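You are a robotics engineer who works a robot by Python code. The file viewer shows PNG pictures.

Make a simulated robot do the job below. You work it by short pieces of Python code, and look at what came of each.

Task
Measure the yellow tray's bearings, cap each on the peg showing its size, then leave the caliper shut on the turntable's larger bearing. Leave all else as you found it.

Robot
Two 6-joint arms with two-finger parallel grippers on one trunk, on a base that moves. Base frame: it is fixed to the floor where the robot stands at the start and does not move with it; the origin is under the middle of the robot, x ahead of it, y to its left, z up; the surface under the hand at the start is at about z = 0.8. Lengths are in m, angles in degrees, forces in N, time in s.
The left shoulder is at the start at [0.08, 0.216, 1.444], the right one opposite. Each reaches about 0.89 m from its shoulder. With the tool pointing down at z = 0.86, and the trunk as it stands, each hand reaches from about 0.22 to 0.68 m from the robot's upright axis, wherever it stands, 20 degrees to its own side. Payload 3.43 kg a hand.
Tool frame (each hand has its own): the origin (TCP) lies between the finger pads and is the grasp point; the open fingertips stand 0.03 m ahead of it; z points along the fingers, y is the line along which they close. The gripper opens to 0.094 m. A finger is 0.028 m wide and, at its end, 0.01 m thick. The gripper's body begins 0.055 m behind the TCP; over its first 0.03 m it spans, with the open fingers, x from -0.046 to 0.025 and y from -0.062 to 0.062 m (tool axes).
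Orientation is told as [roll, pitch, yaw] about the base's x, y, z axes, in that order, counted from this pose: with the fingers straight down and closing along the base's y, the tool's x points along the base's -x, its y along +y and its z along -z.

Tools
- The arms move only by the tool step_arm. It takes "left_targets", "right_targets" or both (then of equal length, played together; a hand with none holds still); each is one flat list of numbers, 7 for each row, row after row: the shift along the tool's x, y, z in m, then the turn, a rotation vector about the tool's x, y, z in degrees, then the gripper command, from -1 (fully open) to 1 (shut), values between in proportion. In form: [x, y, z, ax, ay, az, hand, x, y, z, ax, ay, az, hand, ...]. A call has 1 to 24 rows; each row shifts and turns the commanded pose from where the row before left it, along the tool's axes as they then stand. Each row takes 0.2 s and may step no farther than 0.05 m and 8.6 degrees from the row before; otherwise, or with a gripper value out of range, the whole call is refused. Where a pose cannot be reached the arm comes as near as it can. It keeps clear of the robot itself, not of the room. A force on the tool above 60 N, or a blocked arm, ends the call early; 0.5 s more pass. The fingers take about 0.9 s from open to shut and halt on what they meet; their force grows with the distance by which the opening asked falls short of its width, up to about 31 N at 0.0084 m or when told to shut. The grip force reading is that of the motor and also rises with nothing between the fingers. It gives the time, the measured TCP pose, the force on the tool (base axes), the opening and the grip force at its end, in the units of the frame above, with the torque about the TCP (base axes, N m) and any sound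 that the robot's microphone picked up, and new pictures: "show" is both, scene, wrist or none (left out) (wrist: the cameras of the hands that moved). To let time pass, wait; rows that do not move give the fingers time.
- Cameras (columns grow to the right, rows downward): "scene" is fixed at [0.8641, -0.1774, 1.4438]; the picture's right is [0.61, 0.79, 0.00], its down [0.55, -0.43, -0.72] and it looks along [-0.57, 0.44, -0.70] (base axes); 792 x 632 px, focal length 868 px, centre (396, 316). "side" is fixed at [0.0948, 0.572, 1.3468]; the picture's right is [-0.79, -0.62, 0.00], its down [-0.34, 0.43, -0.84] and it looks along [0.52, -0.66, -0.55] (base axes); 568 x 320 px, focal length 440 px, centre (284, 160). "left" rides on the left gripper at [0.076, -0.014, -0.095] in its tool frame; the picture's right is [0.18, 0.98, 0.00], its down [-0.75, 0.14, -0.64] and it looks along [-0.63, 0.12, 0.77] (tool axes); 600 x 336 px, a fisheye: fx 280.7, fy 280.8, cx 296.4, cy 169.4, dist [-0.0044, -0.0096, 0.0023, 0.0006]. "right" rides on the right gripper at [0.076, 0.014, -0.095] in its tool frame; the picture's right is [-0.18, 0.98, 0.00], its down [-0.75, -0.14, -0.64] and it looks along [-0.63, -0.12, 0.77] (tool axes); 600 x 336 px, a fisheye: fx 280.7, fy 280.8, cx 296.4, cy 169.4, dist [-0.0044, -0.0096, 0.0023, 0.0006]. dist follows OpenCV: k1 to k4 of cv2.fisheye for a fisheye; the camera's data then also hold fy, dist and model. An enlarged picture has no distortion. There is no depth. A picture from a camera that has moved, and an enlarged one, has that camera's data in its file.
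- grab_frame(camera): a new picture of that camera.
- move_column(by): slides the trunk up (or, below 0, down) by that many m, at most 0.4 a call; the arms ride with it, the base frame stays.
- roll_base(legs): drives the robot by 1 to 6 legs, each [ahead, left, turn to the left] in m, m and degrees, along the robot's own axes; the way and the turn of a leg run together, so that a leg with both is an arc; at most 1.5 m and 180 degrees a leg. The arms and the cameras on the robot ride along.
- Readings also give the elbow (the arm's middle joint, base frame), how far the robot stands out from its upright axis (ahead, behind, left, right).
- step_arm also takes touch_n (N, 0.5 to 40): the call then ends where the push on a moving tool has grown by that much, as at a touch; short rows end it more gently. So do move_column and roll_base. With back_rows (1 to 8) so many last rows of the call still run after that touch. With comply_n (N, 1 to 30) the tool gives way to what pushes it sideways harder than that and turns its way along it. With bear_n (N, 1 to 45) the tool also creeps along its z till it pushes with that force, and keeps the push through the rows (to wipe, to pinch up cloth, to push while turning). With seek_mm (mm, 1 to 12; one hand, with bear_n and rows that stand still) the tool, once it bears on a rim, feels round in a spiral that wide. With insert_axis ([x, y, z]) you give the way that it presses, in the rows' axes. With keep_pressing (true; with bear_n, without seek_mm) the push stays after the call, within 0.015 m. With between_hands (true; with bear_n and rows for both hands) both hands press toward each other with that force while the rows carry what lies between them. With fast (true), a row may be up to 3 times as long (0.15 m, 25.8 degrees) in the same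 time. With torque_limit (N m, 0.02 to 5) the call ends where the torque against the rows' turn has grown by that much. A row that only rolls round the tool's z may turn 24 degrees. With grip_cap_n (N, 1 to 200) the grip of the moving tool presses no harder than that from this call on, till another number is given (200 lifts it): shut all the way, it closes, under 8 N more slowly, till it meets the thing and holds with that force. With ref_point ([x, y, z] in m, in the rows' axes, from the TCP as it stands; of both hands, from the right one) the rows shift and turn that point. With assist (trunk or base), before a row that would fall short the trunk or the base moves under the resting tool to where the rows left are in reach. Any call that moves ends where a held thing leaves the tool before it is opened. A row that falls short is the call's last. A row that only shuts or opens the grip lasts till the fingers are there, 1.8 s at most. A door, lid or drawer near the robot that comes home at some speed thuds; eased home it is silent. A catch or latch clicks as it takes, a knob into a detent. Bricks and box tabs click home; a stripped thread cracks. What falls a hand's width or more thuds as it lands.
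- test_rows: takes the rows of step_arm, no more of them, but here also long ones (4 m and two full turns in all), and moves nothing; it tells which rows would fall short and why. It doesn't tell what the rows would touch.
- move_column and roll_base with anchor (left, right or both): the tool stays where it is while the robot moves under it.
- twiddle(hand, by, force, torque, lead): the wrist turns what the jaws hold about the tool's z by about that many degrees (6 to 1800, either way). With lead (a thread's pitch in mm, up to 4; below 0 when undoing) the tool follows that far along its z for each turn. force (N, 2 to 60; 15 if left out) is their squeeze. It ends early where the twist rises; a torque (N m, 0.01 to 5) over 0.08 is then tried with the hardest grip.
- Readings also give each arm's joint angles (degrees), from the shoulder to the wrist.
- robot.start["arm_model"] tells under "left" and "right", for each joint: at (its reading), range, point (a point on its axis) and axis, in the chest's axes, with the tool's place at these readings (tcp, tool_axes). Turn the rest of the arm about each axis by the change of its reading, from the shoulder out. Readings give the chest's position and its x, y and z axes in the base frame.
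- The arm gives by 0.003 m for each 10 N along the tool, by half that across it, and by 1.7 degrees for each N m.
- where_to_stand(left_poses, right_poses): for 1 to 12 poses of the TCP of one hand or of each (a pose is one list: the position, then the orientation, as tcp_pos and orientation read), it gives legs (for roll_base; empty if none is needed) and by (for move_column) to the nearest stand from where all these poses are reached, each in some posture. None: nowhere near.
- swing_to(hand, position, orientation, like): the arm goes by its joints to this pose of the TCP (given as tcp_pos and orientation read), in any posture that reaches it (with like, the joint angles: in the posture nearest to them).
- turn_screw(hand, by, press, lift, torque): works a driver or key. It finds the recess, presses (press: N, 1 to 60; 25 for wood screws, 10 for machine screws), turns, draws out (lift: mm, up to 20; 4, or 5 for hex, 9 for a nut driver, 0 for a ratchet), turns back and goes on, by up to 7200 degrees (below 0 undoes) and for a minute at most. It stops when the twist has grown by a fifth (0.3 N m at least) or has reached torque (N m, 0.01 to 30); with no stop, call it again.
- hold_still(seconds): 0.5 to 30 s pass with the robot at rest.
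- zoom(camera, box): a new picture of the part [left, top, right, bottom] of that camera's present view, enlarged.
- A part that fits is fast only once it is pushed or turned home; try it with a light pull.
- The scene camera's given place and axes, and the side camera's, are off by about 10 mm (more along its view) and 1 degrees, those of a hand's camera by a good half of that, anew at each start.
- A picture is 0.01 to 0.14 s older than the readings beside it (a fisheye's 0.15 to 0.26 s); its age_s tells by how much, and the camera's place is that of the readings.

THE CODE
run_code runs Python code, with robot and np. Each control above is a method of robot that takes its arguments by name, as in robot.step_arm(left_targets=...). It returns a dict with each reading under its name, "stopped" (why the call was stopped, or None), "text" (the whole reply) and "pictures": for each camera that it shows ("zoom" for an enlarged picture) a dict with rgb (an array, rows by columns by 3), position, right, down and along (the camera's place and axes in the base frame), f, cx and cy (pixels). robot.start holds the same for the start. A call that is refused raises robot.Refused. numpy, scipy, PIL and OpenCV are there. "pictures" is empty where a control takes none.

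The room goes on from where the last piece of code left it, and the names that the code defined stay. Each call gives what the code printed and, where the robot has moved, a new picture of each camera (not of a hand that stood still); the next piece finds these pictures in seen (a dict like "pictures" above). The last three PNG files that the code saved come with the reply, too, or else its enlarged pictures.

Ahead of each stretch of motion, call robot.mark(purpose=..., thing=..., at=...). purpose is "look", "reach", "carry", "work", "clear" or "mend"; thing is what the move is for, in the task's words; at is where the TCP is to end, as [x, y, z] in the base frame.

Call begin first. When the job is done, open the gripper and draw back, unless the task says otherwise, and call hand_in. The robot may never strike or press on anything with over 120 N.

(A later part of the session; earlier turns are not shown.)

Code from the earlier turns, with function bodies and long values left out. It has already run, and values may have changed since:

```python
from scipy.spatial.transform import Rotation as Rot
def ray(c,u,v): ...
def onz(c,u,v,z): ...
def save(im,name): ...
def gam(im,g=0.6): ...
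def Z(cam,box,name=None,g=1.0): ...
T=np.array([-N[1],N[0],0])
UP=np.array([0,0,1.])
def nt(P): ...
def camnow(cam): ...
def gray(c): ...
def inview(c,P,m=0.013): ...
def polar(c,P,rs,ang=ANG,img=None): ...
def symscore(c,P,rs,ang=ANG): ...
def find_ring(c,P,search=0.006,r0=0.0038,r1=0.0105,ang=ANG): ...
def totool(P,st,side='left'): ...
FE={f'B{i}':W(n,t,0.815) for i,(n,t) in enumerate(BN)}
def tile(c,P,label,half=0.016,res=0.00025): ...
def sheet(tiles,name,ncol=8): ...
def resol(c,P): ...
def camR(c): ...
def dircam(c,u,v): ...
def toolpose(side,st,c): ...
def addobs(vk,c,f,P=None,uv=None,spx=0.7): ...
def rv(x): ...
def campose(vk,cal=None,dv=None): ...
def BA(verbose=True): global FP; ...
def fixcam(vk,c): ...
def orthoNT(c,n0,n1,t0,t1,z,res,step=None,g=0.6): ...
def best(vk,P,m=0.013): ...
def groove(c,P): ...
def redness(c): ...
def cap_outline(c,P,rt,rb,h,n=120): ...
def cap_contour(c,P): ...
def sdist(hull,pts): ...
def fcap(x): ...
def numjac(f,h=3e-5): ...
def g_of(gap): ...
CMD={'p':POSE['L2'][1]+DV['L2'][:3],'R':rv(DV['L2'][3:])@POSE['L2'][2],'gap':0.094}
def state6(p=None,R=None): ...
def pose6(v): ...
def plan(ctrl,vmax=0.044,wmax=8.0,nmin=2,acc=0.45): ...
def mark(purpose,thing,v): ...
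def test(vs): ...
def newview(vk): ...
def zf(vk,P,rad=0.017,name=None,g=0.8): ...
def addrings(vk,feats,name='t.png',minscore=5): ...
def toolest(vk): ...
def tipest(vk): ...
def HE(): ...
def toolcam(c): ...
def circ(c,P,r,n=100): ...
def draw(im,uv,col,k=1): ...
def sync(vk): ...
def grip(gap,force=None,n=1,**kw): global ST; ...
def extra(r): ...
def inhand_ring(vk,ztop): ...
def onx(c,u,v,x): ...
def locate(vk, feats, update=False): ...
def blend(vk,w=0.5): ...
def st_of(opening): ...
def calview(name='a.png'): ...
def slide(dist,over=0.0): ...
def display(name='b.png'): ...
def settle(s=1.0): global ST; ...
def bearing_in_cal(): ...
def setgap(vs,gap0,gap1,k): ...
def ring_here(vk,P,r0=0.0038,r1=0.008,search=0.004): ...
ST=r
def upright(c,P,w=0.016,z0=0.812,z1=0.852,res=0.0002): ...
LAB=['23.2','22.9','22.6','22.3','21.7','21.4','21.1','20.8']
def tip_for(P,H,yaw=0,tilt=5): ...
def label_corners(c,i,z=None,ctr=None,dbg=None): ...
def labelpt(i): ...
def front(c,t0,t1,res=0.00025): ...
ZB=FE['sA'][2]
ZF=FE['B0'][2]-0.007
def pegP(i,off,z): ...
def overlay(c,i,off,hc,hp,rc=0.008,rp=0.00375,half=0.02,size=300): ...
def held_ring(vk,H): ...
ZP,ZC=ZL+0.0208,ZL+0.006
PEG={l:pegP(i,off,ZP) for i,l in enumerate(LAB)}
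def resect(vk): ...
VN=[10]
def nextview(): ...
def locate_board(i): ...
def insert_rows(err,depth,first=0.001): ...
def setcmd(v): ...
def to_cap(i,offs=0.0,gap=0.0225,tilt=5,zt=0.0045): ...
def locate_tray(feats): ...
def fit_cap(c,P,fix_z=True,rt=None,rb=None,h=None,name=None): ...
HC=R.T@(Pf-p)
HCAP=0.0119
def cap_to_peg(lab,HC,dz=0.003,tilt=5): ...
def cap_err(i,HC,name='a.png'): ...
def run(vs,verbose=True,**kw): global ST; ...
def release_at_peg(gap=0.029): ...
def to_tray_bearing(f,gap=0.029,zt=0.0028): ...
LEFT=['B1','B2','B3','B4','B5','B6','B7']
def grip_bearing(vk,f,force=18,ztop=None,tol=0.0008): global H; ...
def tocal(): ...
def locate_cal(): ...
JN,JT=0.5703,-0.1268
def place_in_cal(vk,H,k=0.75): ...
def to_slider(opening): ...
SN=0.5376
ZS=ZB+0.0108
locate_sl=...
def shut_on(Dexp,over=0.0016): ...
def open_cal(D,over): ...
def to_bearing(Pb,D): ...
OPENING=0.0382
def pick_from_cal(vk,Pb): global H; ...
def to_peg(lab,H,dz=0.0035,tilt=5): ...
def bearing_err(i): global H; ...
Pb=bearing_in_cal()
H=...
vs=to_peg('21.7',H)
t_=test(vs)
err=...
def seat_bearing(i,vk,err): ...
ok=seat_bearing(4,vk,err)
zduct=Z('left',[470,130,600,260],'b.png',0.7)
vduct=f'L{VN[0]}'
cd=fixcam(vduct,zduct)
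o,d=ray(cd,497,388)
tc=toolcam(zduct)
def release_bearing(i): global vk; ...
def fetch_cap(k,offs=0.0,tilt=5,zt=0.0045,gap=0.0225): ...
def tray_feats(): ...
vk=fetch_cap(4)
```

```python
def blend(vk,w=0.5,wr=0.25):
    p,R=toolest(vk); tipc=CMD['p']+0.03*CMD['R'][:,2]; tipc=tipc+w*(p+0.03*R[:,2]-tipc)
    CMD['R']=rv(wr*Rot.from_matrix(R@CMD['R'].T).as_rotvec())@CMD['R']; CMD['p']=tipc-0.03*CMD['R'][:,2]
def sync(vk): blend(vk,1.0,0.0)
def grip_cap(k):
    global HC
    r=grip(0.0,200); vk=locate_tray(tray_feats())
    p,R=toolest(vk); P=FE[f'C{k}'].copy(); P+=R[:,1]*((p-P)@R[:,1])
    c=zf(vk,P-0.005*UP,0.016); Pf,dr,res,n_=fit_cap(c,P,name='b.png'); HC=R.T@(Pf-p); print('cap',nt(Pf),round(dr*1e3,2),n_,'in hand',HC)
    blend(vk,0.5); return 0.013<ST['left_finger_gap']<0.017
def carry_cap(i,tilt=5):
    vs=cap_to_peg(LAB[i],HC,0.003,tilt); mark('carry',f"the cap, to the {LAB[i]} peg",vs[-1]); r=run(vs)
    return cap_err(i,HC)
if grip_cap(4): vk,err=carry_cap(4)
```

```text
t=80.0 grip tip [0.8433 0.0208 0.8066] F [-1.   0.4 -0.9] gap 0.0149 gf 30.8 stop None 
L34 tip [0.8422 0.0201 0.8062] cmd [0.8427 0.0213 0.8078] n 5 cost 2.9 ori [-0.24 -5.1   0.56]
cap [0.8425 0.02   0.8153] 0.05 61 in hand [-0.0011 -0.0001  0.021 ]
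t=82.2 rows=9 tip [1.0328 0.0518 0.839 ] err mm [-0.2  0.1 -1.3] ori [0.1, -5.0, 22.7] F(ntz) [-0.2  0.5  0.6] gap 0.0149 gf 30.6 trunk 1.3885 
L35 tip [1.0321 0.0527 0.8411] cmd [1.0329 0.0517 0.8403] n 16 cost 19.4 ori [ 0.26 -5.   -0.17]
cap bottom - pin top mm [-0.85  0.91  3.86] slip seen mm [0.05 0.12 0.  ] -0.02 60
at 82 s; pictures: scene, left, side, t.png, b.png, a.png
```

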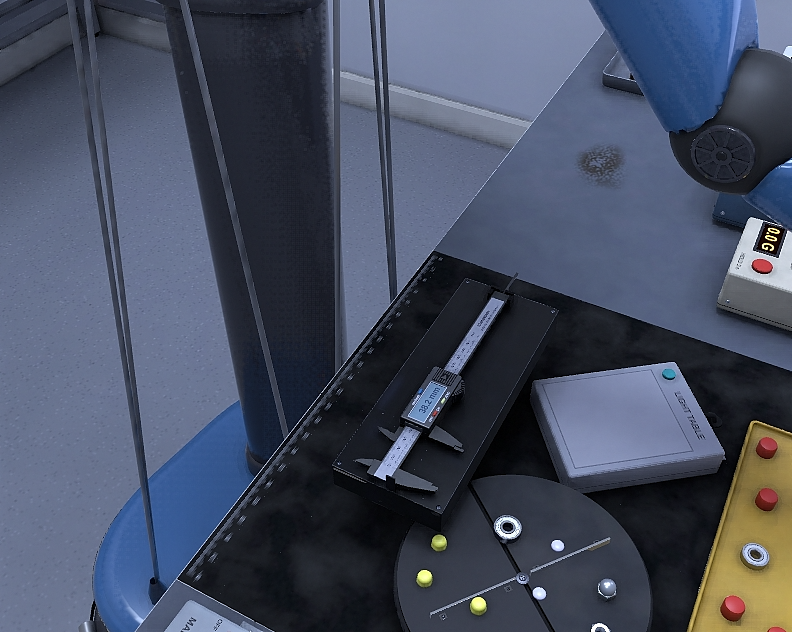

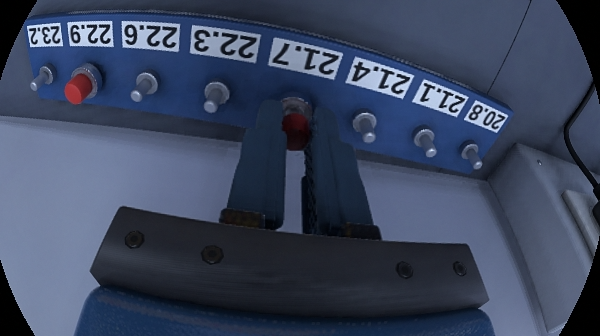

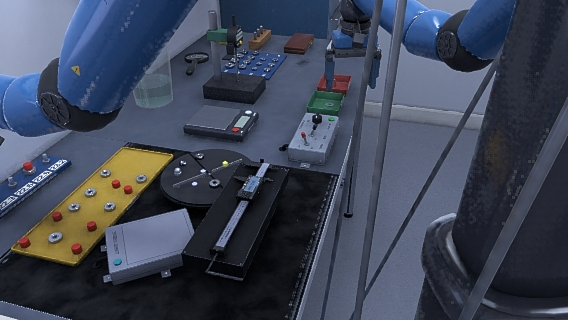

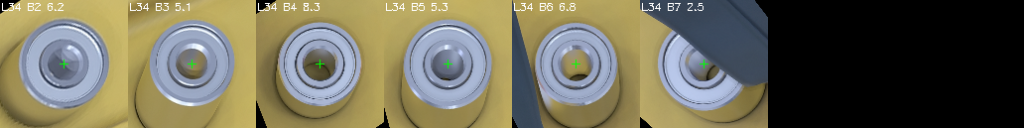

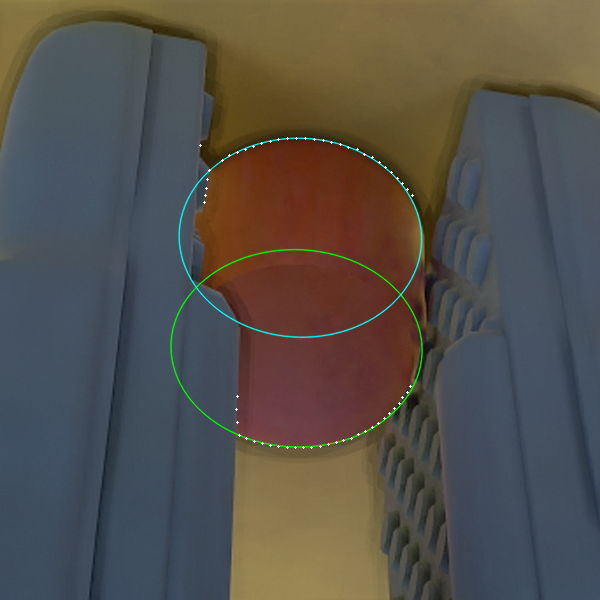

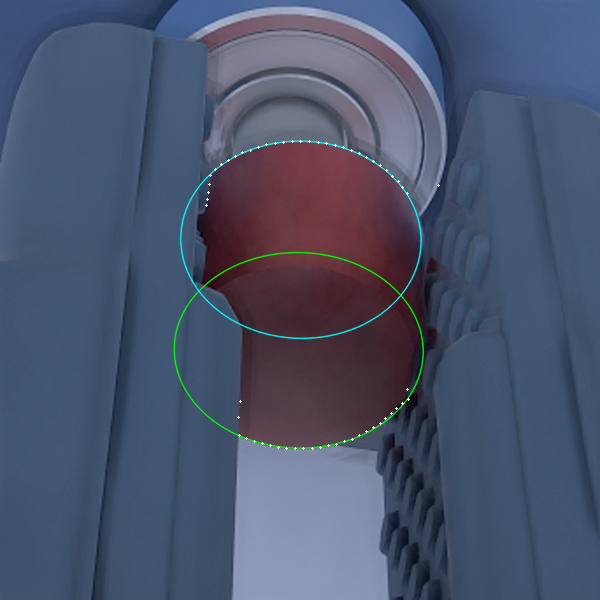

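```python
def press_cap(i,vk,err):
    lab=LAB[i]; v=state6(); e=v.copy(); e[:2]-=err[:2]; e[2]-=err[2]+0.0078
    mark('work',f"the cap, pressed onto the {lab} peg",e)
    if np.hypot(*err[:2])>0.0016:
        v[:2]-=err[:2]*0.85; dz=max(0,err[2]-0.002)
        r=run([v-np.array([0,0,dz*0.6,0,0,0]),v-np.array([0,0,dz,0,0,0])]); vk,err=cap_err(i,HC); v=state6()
    v[:2]-=err[:2]*0.8
    ds=[err[2]*0.4,err[2]*0.8,err[2]+0.0012,err[2]+0.0035,err[2]+0.006]
    r=run([v-np.array([0,0,d,0,0,0]) for d in ds],touch_n=8); vk,err=cap_err(i,HC)
    if err[2]>-0.003: print('not on the pin'); return False
    v=state6(); v[:2]-=np.clip(err[:2],-0.001,0.001)*0.7; tot=err[2]+0.0079+0.0085
    n=int(np.ceil(tot/0.0016)); r=run([v-np.array([0,0,d,0,0,0]) for d in np.arange(1,n+1)*tot/n],touch_n=22)
    snap='snap' in r['text'] or 'click' in r['text']; vk,err=cap_err(i,HC)
    if not snap: print('no click'); return False
    Fz=r['left_wrist_force'][2]; v=state6(); up=Fz*0.00052+0.0022
    vs=[v+np.array([0,0,z,0,0,0]) for z in (up*0.5,up*0.88,up,up,up)]
    mark('work',f"the cap on the {lab} peg, light pull",vs[-1]); r=run(vs); vk,err=cap_err(i,HC)
    return err[2]<-0.0073 and r['left_wrist_force'][2]<-1.5
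ok=press_cap(4,vk,err); print(ok)
```

```text
t=84.0 rows=5 tip [1.0345 0.052  0.831 ] err mm [0.9 1.  0.6] ori [0.1, -5.0, 22.7] F(ntz) [-0.7  0.1  2.2] gap 0.0149 gf 31.0 trunk 1.3887 
L36 tip [1.033  0.0515 0.8311] cmd [1.0336 0.051  0.8304] n 20 cost 12.2 ori [ 0.34 -5.03 -0.16]
cap bottom - pin top mm [ 0.11 -0.22 -6.16] slip seen mm [0.07 0.12 0.  ] 0.0 60
t=85.7 rows=7 tip [1.0345 0.0519 0.8289] err mm [0.9 0.7 8.8] ori [-0.1, -5.4, 22.8] F(ntz) [-6.2  1.  18.5] gap 0.0149 gf 31.2 trunk 1.3887 heard: snap
L37 tip [1.0329 0.0518 0.8299] cmd [1.0335 0.0511 0.8202] n 20 cost 22.8 ori [ 0.28 -5.4  -0.14]
cap bottom - pin top mm [-0.15  0.05 -7.35] slip seen mm [0.05 0.02 0.  ] 0.01 57
t=86.8 rows=5 tip [1.0343 0.0518 0.829 ] err mm [ 0.7  0.7 -3. ] ori [-0.1, -4.7, 22.9] F(ntz) [-2.1 -0.9 -1.1] gap 0.015 gf 31.1 trunk 1.3879 
L38 tip [1.0328 0.0517 0.8298] cmd [1.0335 0.0511 0.832 ] n 20 cost 13.2 ori [ 0.02 -4.75 -0.07]
cap bottom - pin top mm [-0.1  -0.01 -7.49] slip seen mm [0.07 0.01 0.  ] 0.01 57
False
at 87 s; pictures: scene, left, side, a.png
```

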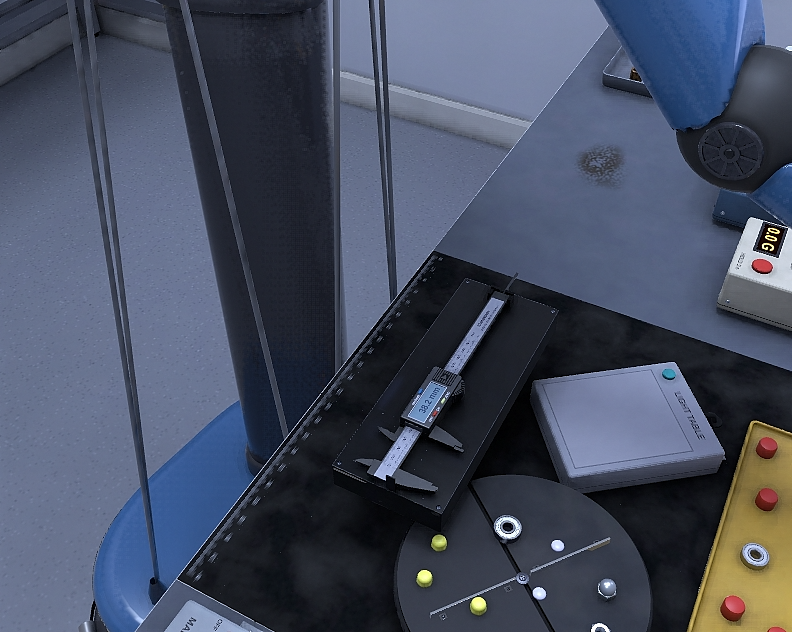

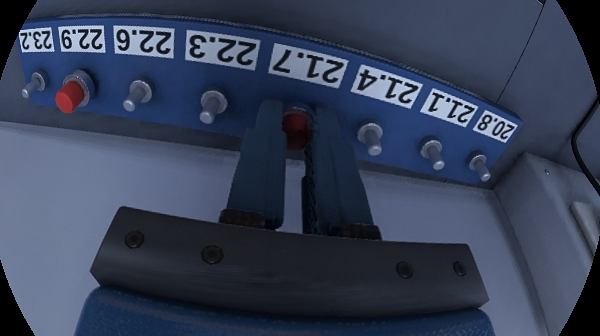

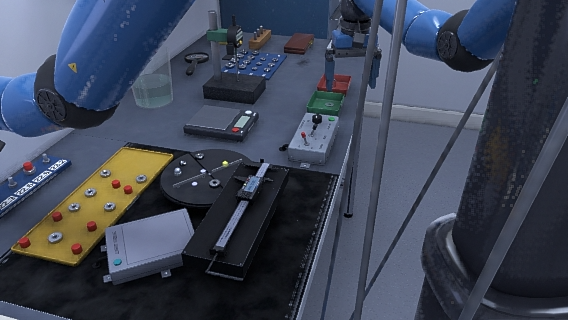

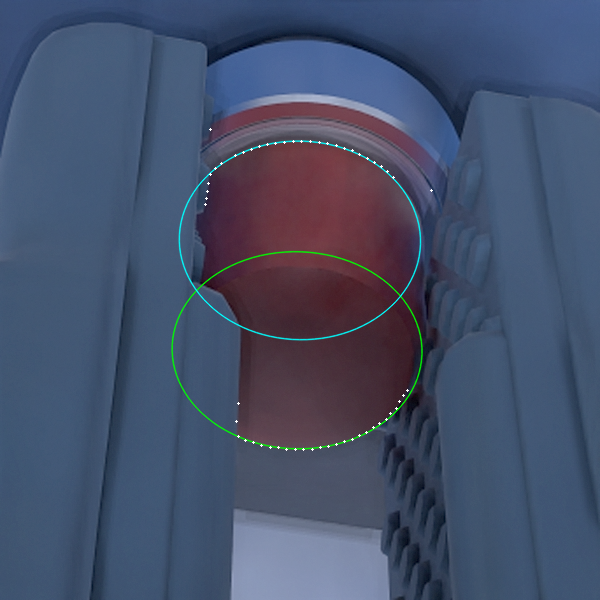

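```python
v=state6(); r=run([v+np.array([0,0,0.0015,0,0,0])]*3); vk,err=cap_err(4,HC)
```

```text
t=87.8 rows=3 tip [1.0341 0.0521 0.8332] err mm [ 0.6  1.  -0.3] ori [-0.1, -4.9, 22.8] F(ntz) [-2.  -0.7 -0.4] gap 0.0149 gf 31.0 trunk 1.3891 heard: pop
L39 tip [1.0332 0.0518 0.8319] cmd [1.0335 0.0511 0.8335] n 20 cost 15.2 ori [ 0.02 -4.89 -0.1 ]
cap bottom - pin top mm [ 0.25  0.13 -5.37] slip seen mm [0.07 0.09 0.  ] 0.02 60
at 88 s; pictures: scene, left, side, a.png
```

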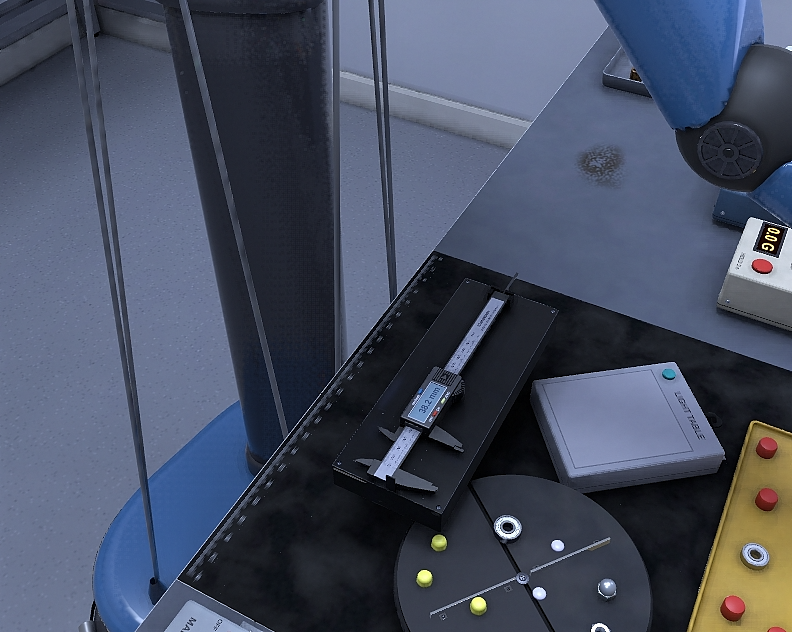

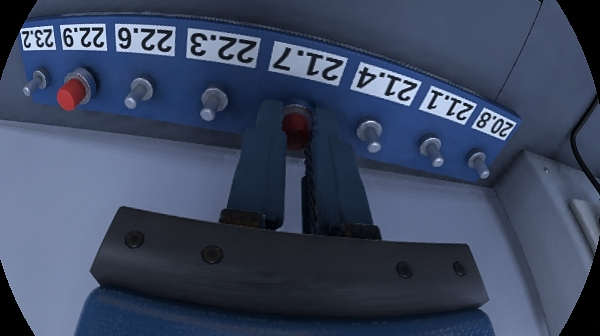

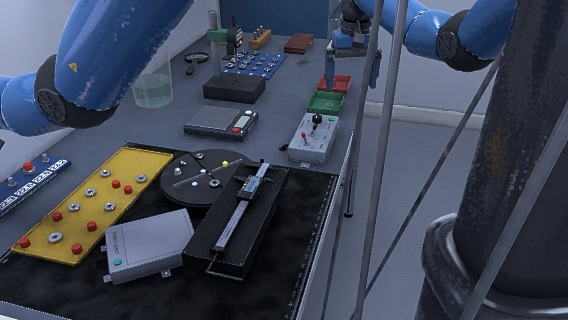

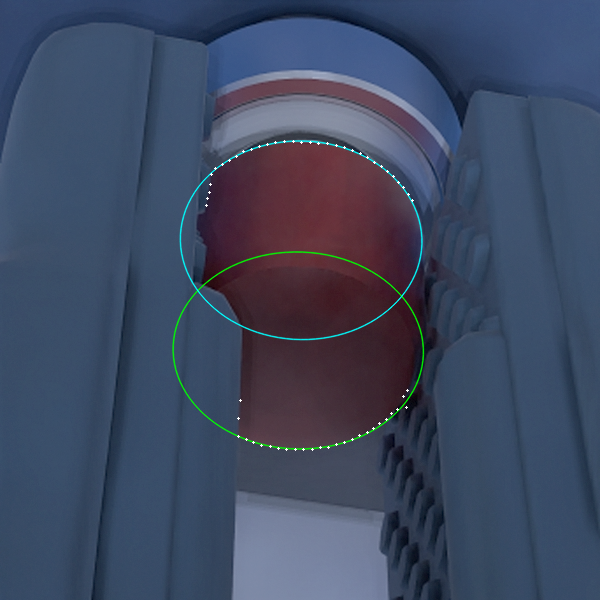

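```python
print(ST['left_torque'])
v=state6(); mark('mend',"the cap on the 21.7 peg",v+np.array([0,0,0.0075,0,0,0]))
r=run([v+np.array([-0.0003,0,z,0,0,0]) for z in (0.003,0.006,0.0075)]); vk,err=cap_err(4,HC); r=settle(0.5); print(r['left_torque'])
```

```text
[-0.04, 0.07, 0.01]
t=88.6 rows=3 tip [1.0328 0.0535 0.8395] err mm [-0.5  2.3 -1.5] ori [-0.1, -5.0, 22.8] F(ntz) [-0.6  0.2  0.3] gap 0.0149 gf 31.1 trunk 1.389 
L40 tip [1.0331 0.0524 0.8393] cmd [1.0332 0.0511 0.841 ] n 20 cost 11.4 ori [ 0.08 -4.96 -0.08]
cap bottom - pin top mm [0.18 0.65 2.07] slip seen mm [0.08 0.11 0.  ] -0.01 60
F mean [0.14 0.59 0.2 ] 
[0.03, 0.01, 0.02]
at 89 s; pictures: scene, left, side, a.png
```

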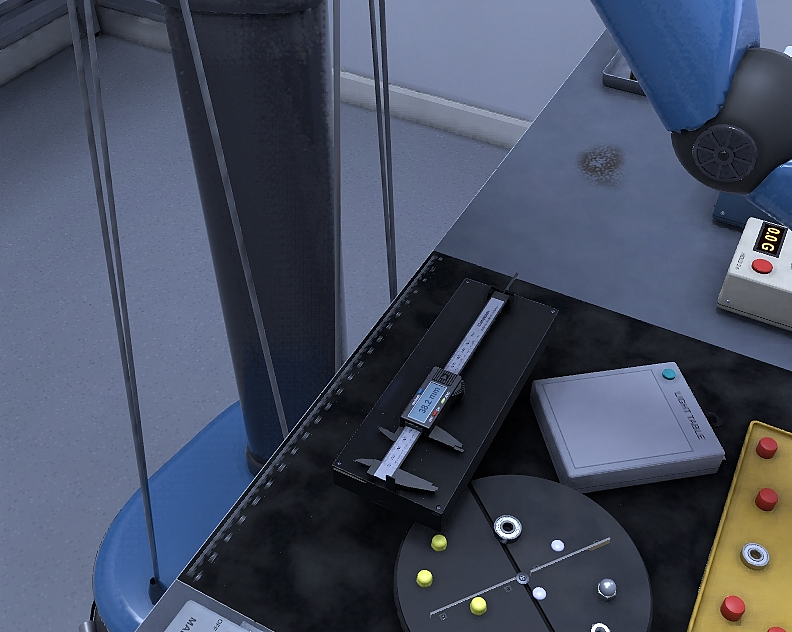

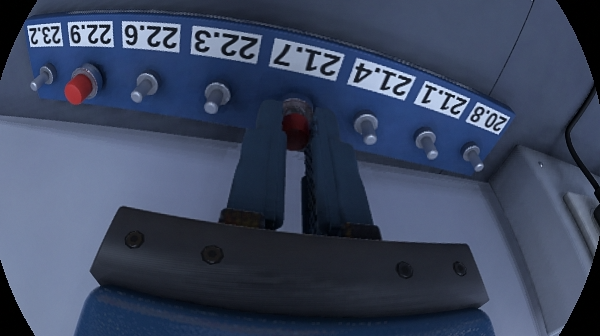

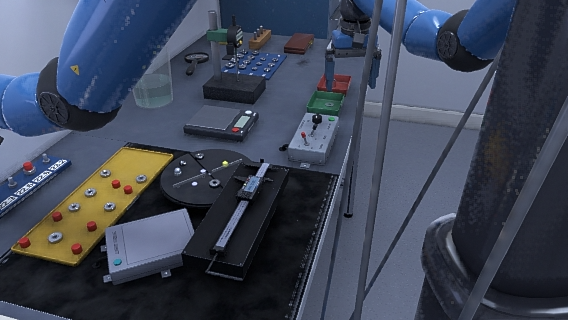

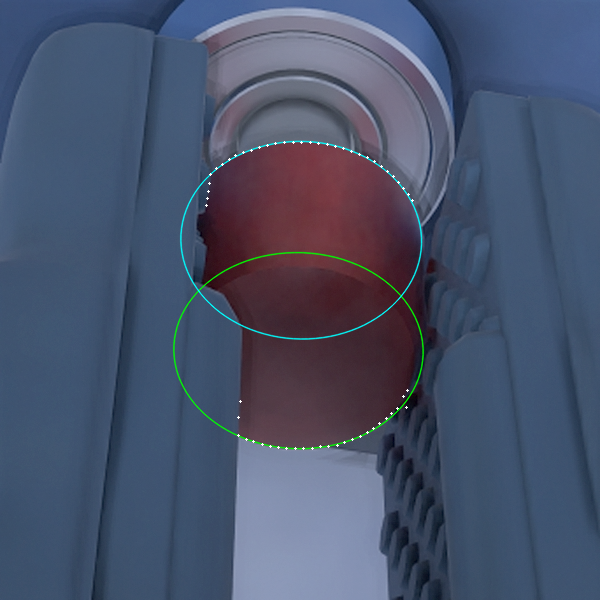

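```python
v=state6(); v[:2]-=err[:2]*0.8; z0=v[2]
zs=[0.8392,0.8365,0.8335,0.8312,0.8295,0.8278,0.8261,0.8244,0.8227,0.821,0.8196,0.8196,0.8196]
vs=[np.r_[v[0]-0.11*max(0,0.8295-z),v[1],z,v[3:]] for z in zs]
mark('mend',"the cap, pressed onto the 21.7 peg",np.r_[v[:2],0.8298,v[3:]]); r=run(vs,touch_n=26); print(r['left_torque']); vk,err=cap_err(4,HC)
```

```text
t=91.9 rows=13 tip [1.034  0.0523 0.8286] err mm [2.  1.7 9. ] ori [-0.1, -5.6, 22.8] F(ntz) [-2.7  2.1 20.4] gap 0.015 gf 31.4 trunk 1.3891 heard: snap
[0.05, 0.08, 0.03]
L41 tip [1.0328 0.0517 0.8297] cmd [1.032  0.0506 0.8196] n 20 cost 12.6 ori [ 0.09 -5.57 -0.05]
cap bottom - pin top mm [-0.24  0.01 -7.58] slip seen mm [0.24 0.03 0.  ] 0.04 57
at 92 s; pictures: scene, left, side, a.png
```

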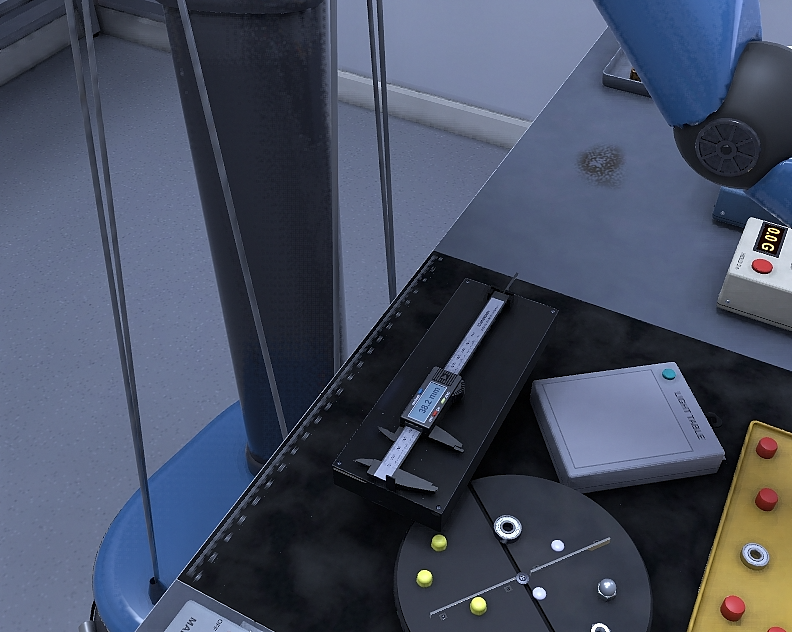

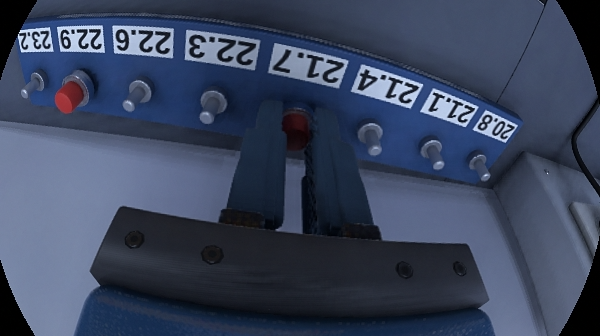

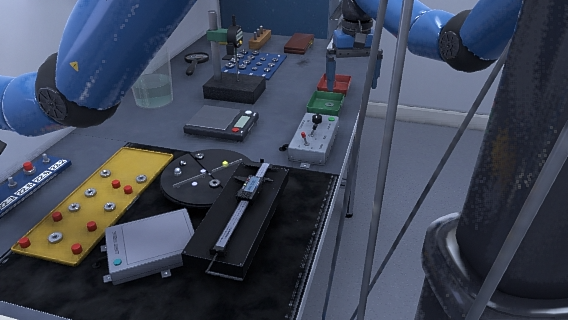

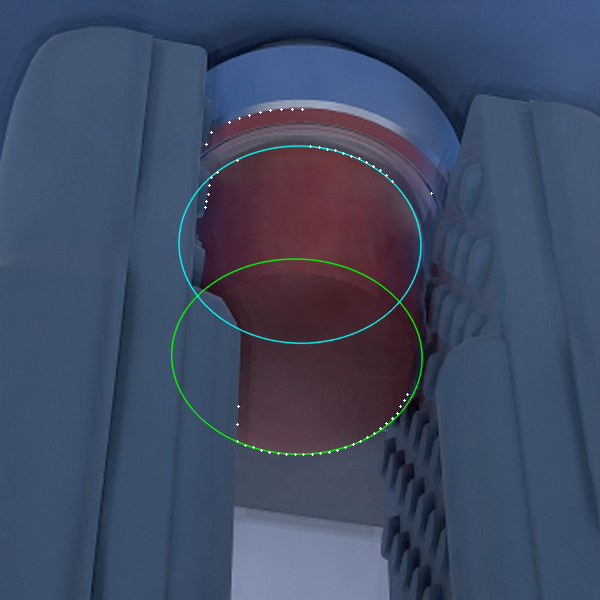

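```python
def light_pull(i,want=2.6,nback=0.0008):
    global vk,err
    F=nt(ST['left_wrist_force']); v=state6(); up=F[2]*0.00052+0.0003
    vs=[v+np.array([nback*f,0,up*f,0,0,0]) for f in (0.45,0.85,1,1,1)]
    mark('work',f"the cap on the {LAB[i]} peg, light pull",vs[-1]); r=run(vs); popped='pop' in r['text']
    for _ in range(3):
        F=nt(r['left_wrist_force'])
        if F[2]<-(want-0.7) or popped: break
        d=np.array([np.clip(F[0]*0.00025,-0.0005,0.0005),np.clip((F[1]-0.4)*0.00025,-0.0005,0.0005),min(0.0018,(F[2]+want)*0.00042),0,0,0])
        r=run([state6()+d]*4); popped='pop' in r['text']
    print(r['left_torque']); vk,err=cap_err(i,HC)
    return (not popped) and r['left_wrist_force'][2]<-(want-0.7)
ok=light_pull(4); print(ok)
```

```text
t=93.0 rows=5 tip [1.0338 0.0524 0.8286] err mm [ 1.   1.8 -1.9] ori [0.0, -4.8, 22.9] F(ntz) [-1.2  2.2  0.8] gap 0.015 gf 30.8 trunk 1.388 
t=93.9 rows=4 tip [1.0337 0.0524 0.8286] err mm [ 1.2  1.3 -3.3] ori [0.0, -4.8, 22.7] F(ntz) [-0.7  1.3 -0.9] gap 0.015 gf 31.7 trunk 1.388 
t=94.8 rows=4 tip [1.0338 0.0525 0.8286] err mm [ 1.4  1.2 -4. ] ori [0.0, -4.8, 22.8] F(ntz) [-1.4  1.6 -2.3] gap 0.015 gf 31.0 trunk 1.388 
[0.01, 0.03, -0.01]
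L42 tip [1.0327 0.0517 0.8296] cmd [1.0323 0.0513 0.8327] n 20 cost 13.8 ori [ 0.12 -4.89 -0.08]
cap bottom - pin top mm [-0.23 -0.   -7.72] slip seen mm [0.36 0.03 0.  ] 0.05 56
True
at 95 s; pictures: scene, side, a.png
```

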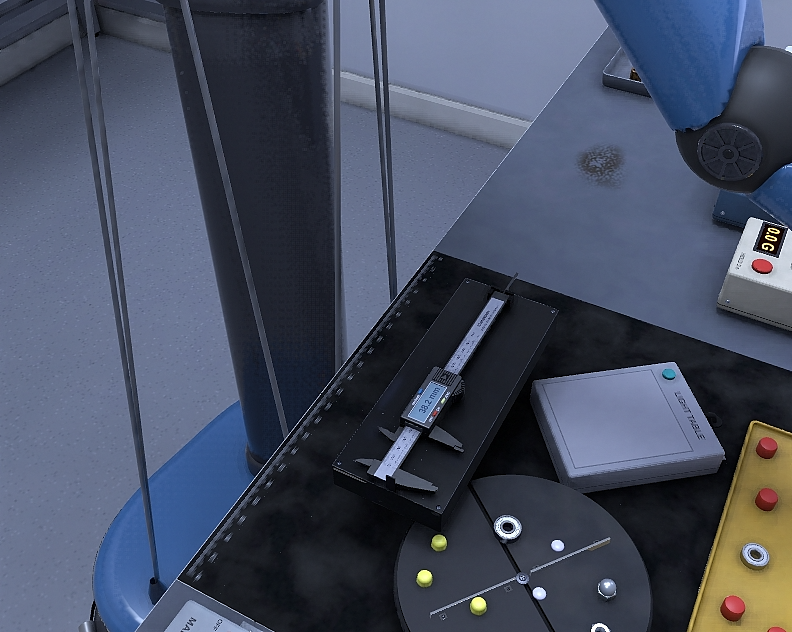

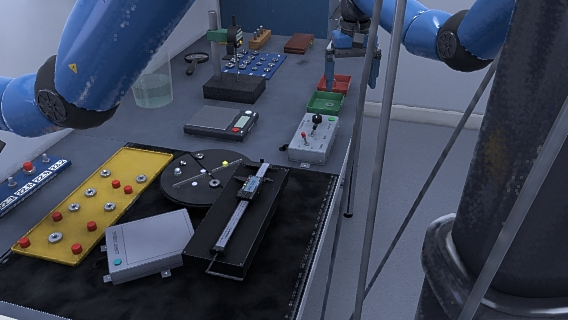

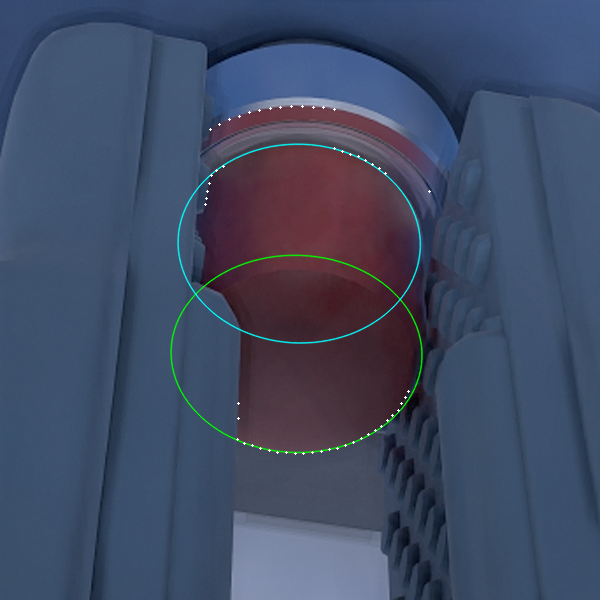

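```python
for _ in range(4):
    F=nt(ST['left_wrist_force'])
    if F[2]<-4.6: break
    d=np.array([np.clip(F[0]*0.0002,-0.0004,0.0004),np.clip((F[1]-0.5)*0.0002,-0.0004,0.0004),0.0006,0,0,0]); v=state6()
    r=run([v+d*0.5,v+d,v+d,v+d,v+d]); print(r['left_torque'])
    if 'pop' in r['text']: break
vk,err=cap_err(4,HC)
```

```text
t=95.9 rows=5 tip [1.0338 0.0524 0.8286] err mm [ 1.8  0.9 -4.6] ori [0.0, -5.0, 22.7] F(ntz) [ 1.   1.6 -4.5] gap 0.015 gf 30.6 trunk 1.3888 
[0.03, 0.02, 0.0]
t=97.0 rows=5 tip [1.0338 0.0525 0.8287] err mm [ 1.5  0.7 -5.1] ori [-0.1, -4.8, 22.8] F(ntz) [ 0.4 -0.9 -5.9] gap 0.015 gf 30.5 trunk 1.3888 
[-0.03, 0.0, 0.02]
L43 tip [1.0326 0.0517 0.8296] cmd [1.0323 0.0517 0.8339] n 20 cost 13.5 ori [ 0.04 -4.86 -0.08]
cap bottom - pin top mm [-0.3   0.04 -7.66] slip seen mm [0.38 0.02 0.  ] 0.04 57
at 97 s; pictures: scene, side, a.png
```

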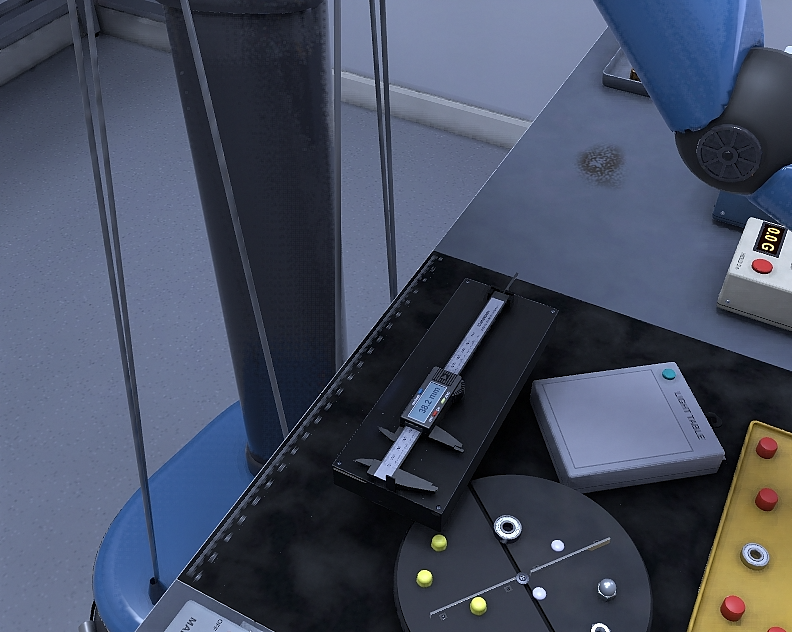

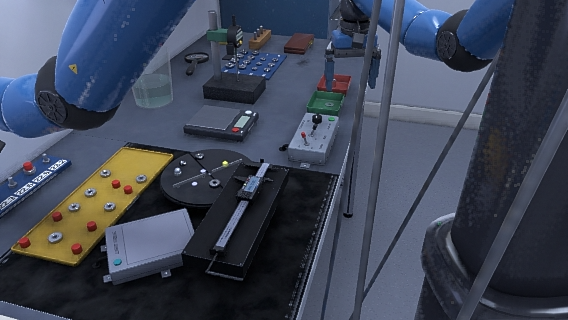

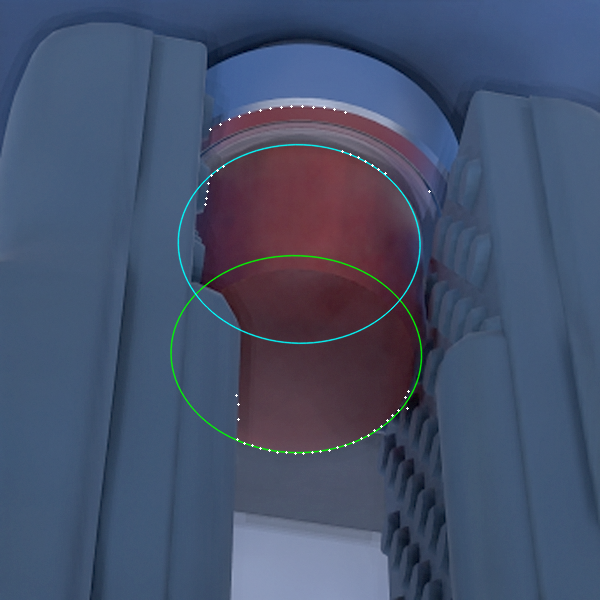

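```python
def next_bearing(f,yaw=0):
    global vk
    r=release_at_peg(); print('after release')
    i=int(np.argmin([abs(nt(PEG[l])[1]-state6()[1]) for l in LAB])); vk=locate_board(i); blend(vk,0.4)
    c=zf(vk,PEG[LAB[i]],0.02,'b.png',0.7)
    v=state6(); c=nt(FE[f]); gap=0.029; e=np.array([c[0],c[1],ZF+0.003,yaw,5,gap])
    vs=plan([(v[0],v[1],0.858,0,5,0),(v[0]-0.03,v[1]+0.18*(e[1]-v[1]),0.864,0,5,0),(e[0]+0.015,e[1]+0.1*(v[1]-e[1]),0.852,yaw*0.85,5,0),(e[0],e[1],0.840,yaw,5,0),(e[0],e[1],0.822,yaw,5,0),e],vmax=0.04,acc=0.4)
    vs=setgap(vs,gap,gap,0); mark('reach',"a bearing of the yellow tray",vs[-1]); r=run(vs)
    vk=locate_tray(tray_feats()); d=tipest(vk)-nt(FE[f])+[0,0,0.007]; print('tip - bearing mm',np.round(d*1e3,1)); return d
def grip_bearing(vk,f,force=18):
    global H
    ztop=FE[f][2]; a=tipest(vk); v=state6(); dz=a[2]-(ztop-0.007+0.0025)
    if dz>0.0007:
        e=v.copy(); e[2]-=dz; e2=e.copy(); e2[5]=0; r=run([e,e2],grip_cap_n=force)
    else: r=grip(0.0,force)
    if f in LEFT: LEFT.remove(f)
    vk=locate_tray([x for x in tray_feats() if x!=f])
    H,Pf,s,c=inhand_ring(vk,ztop); print('in hand',H,nt(Pf),round(s,1)); blend(vk,0.4)
    return 0.018<ST['left_finger_gap']<0.024
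def carry_to_cal(D):
    global vk,JN,H
    JN=0.5443+0.0020+0.0108+(D+0.0040)/2
    vs=tocal(); mark('carry',"the bearing, to the caliper",vs[-1]); r=run(vs)
    vk=locate_cal(); H2,Pf,s,c=held_ring(vk,H); print(H2,nt(Pf),'JN',JN); H=H2
d=next_bearing('B2')
if grip_bearing(vk,'B2'): carry_to_cal(0.0226); calview()
```

```text
t=98.7 grip tip [1.0339 0.0529 0.8306] F [-0.7 -0.1  0.8] gap 0.029 gf 0.0 stop None 
after release
L44 tip [1.0327 0.0524 0.8305] cmd [1.0323 0.0517 0.8339] n 20 cost 12.2 ori [ 0.06 -4.94 -0.03]
t=101.3 rows=12 tip [ 0.8017 -0.1352  0.8062] err mm [ 0.1  0.1 -0.1] ori [0.0, -4.8, 22.8] F(ntz) [-0.3 -0.2  0.7] gap 0.029 gf 0.1 trunk 1.3889 
L45 tip [ 0.8016 -0.135   0.8088] cmd [ 0.8017 -0.1353  0.8063] n 3 cost 16.0 ori [ 0.06 -4.93  0.08]
tip - bearing mm [-0.1  0.2  5.5]
t=102.3 rows=2 tip [ 0.8014 -0.1354  0.8062] err mm [-0.3 -0.1  2.9] ori [0.1, -4.9, 22.7] F(ntz) [-0.8 -1.   6.3] gap 0.0217 gf 18.0 trunk 1.3896 
L46 tip [ 0.8014 -0.1355  0.8054] cmd [ 0.8017 -0.1353  0.8033] n 2 cost 2.9 ori [ 0.02 -4.86  0.03]
in hand [-0.0008 -0.0001  0.0252] [ 0.8018 -0.1356  0.8103] 4.1
t=106.4 rows=15 tip [ 0.5724 -0.1271  0.8861] err mm [ 2.  -0.3 -0.9] ori [0.1, -5.2, -67.0] F(ntz) [-0.4 -0.2  0.1] gap 0.0217 gf 17.9 trunk 1.3885 
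L47 tip [ 0.5716 -0.1275  0.8856] cmd [ 0.5704 -0.1268  0.887 ] n 5 cost 1.6 ori [  0.17  -5.22 -89.7 ]
[-0.0008 -0.      0.0252] [ 0.5716 -0.1279  0.8904] JN 0.5704
at 106 s; pictures: scene, left, side, b.png, t.png, a.png
```

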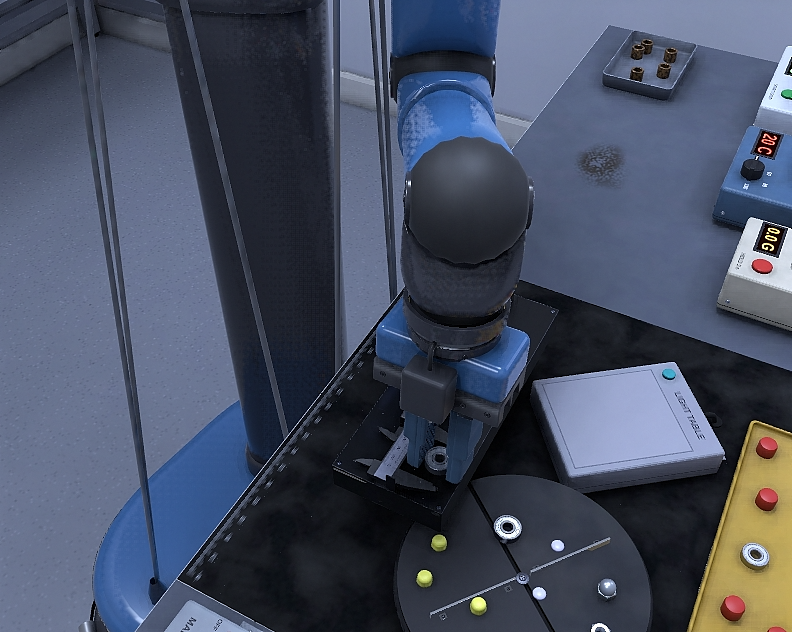

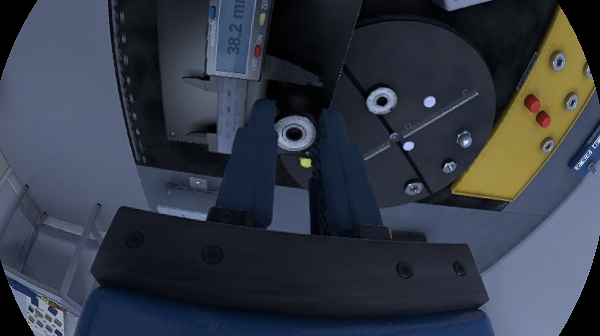

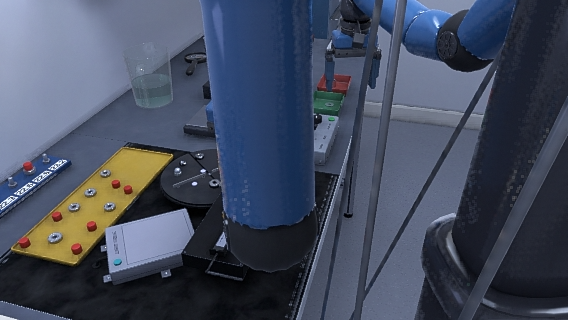

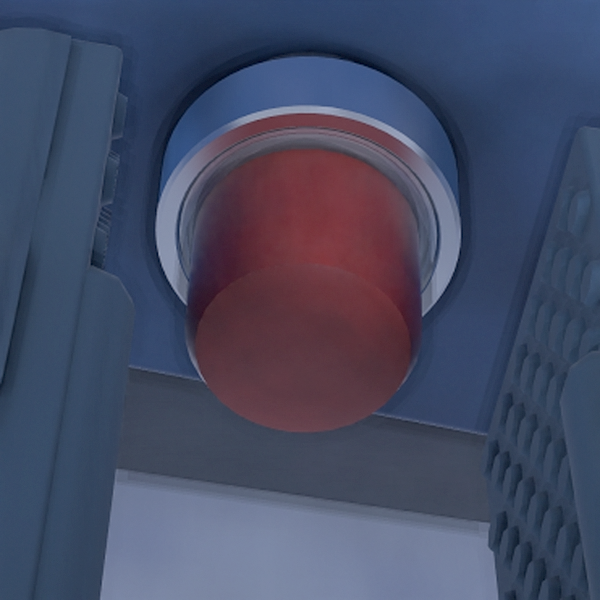

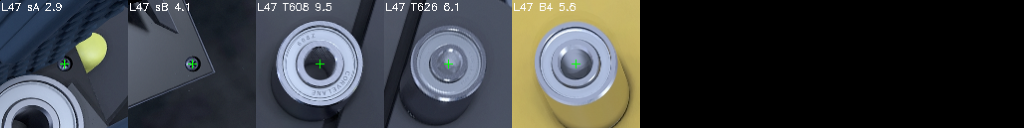

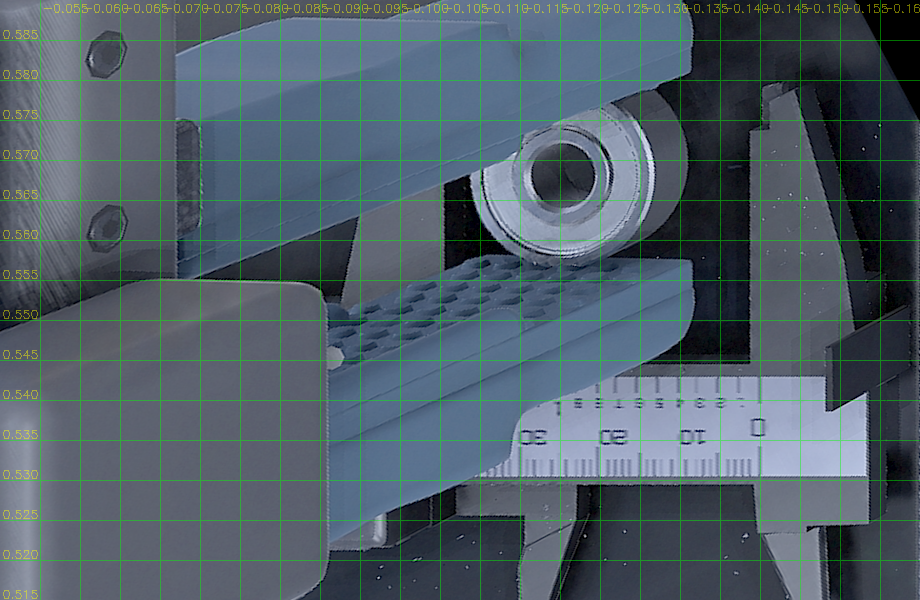

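```python
_plan=plan
def plan(ctrl,**kw):
    vs=_plan(ctrl,**kw); return vs+[vs[-1].copy(),vs[-1].copy()]
def place_in_cal(vk,H,k=0.85):
    p,R=toolest(vk); a=tipest(vk); drop=min((p+R@H)[2]-0.007-ZB,a[2]-ZB-0.0021)
    v=state6(); d=np.array([JN-a[0],-0.1265-a[1]])*k
    vs=[v+np.array([d[0],d[1],-x,0,0,0]) for x in (0.003,0.007,drop-0.0025,drop-0.0006,drop-0.0001,drop-0.0001)]
    mark('carry',"the bearing, between the caliper's jaws",vs[-1]); r=run(vs,touch_n=5)
    vk=locate_cal(); p,R=toolest(vk); print('bearing bottom over block mm',round(((p+R@H)[2]-0.007-ZB)*1e3,1),'centre',nt(p+R@H))
    return vk
def let_go_and_slider():
    global vk,Pb
    a=tipest(vk); p,R=toolest(vk)
    if (p+R@H)[2]-0.007-ZB>0.0015: print('too high'); return False
    blend(vk,0.6); v=state6(); g=ST['left_finger_gap']+0.0048; mark('clear',"the bearing in the caliper",v)
    if abs(a[0]-JN)>0.001:
        v[0]-=(a[0]-JN)*0.7; v[2]+=0.0002; v2=v.copy(); v2[5]=g; r=run([v,v2],grip_cap_n=200)
    else: r=grip(g,200)
    Pb=bearing_in_cal()
    vs=to_slider(OPENING); mark('reach',"the caliper's slider",vs[-1]); r=run(vs); vk=locate_sl()
    a=tipest(vk); return abs(a[0]-SN)<0.0015 and abs(a[2]-ZS)<0.002 and abs(a[1]-st_of(OPENING))<0.0025
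def locate_sl():
    vk=nextview(); addrings(vk,['T608','T626']+[f for f in LEFT if f in('B4','B5','B3')][:1]); resect(vk); return vk
vk=place_in_cal(vk,H)
if let_go_and_slider(): shut_on(0.0226,0.0022)
```

```text
t=107.8 rows=6 tip [ 0.5704 -0.1272  0.876 ] err mm [ 1.  -1.2  0.8] ori [0.1, -5.2, -67.0] F(ntz) [-1.   0.3  0.1] gap 0.0217 gf 17.4 trunk 1.3885 
L48 tip [ 0.5712 -0.1267  0.8755] cmd [ 0.5694 -0.1259  0.8752] n 5 cost 0.5 ori [  0.15  -5.24 -89.7 ]
bearing bottom over block mm 1.9 centre [ 0.5712 -0.127   0.8804]
too high
at 108 s; pictures: scene, left, side, t.png
```

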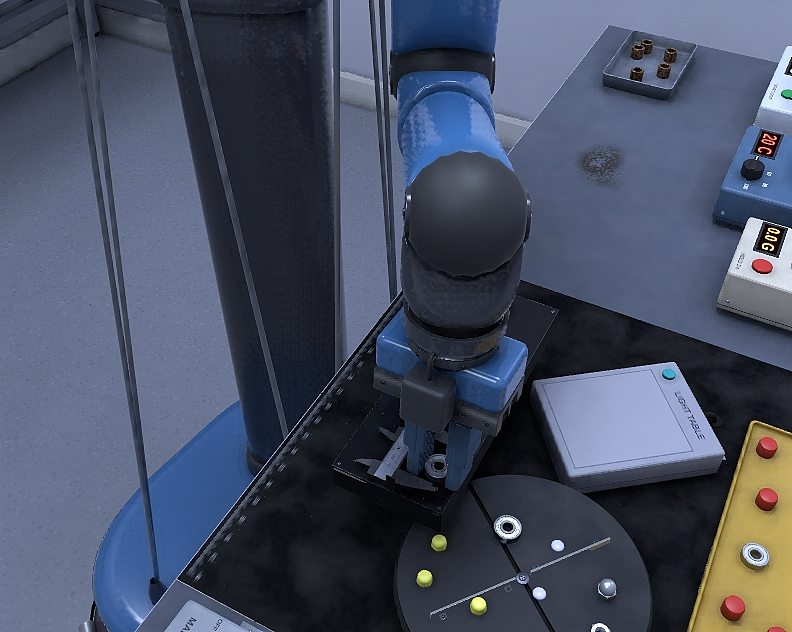

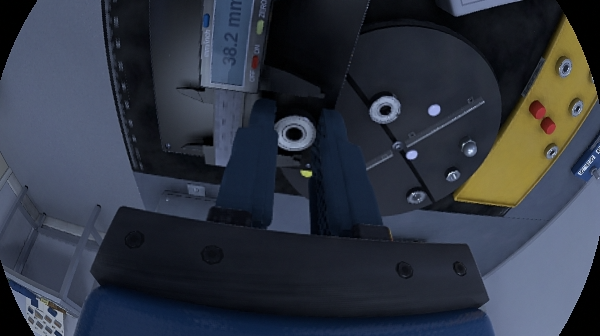

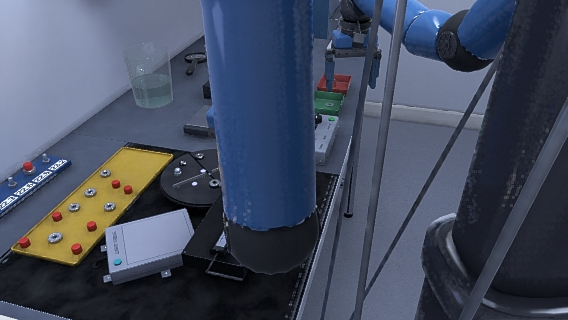

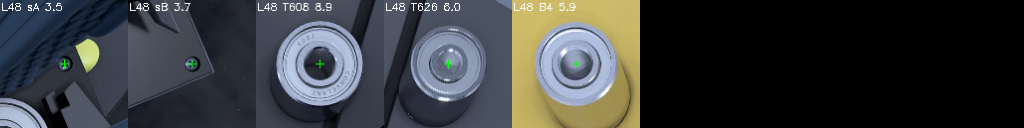

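```python
def let_go_and_slider():
    global vk,Pb
    a=tipest(vk); p,R=toolest(vk); hgt=min((p+R@H)[2]-0.007-ZB,a[2]-ZB-0.0021)
    if hgt>0.003: print('too high'); return False
    blend(vk,0.6); v=state6(); g=ST['left_finger_gap']+0.0048; mark('clear',"the bearing in the caliper",v)
    if abs(a[0]-JN)>0.001 or hgt>0.0008:
        v[0]-=(a[0]-JN)*0.7; v[2]-=max(hgt-0.0003,0); v2=v.copy(); v2[5]=g; r=run([v,v,v2],grip_cap_n=200) if False else run([v,v2])
    else: r=grip(g)
    Pb=bearing_in_cal()
    if ST['left_finger_gap']<g-0.002 or ST['left_finger_gap']>g+0.002: print('odd opening'); return False
    vs=to_slider(OPENING); mark('reach',"the caliper's slider",vs[-1]); r=run(vs); vk=locate_sl()
    a=tipest(vk); return abs(a[0]-SN)<0.0015 and abs(a[2]-ZS)<0.002 and abs(a[1]-st_of(OPENING))<0.0025
if let_go_and_slider(): shut_on(0.0226,0.0022)
```

```text
t=109.5 rows=2 tip [ 0.5711 -0.1262  0.8731] err mm [ 1.2  0.2 -0.7] ori [0.1, -5.1, -67.0] F(ntz) [0.2 0.5 1.2] gap 0.0309 gf 0.1 trunk 1.3885 
bearing [ 0.5698 -0.1277  0.8785] 1.1
odd opening
at 109 s; pictures: scene, left, side, 587_zoom.png
```

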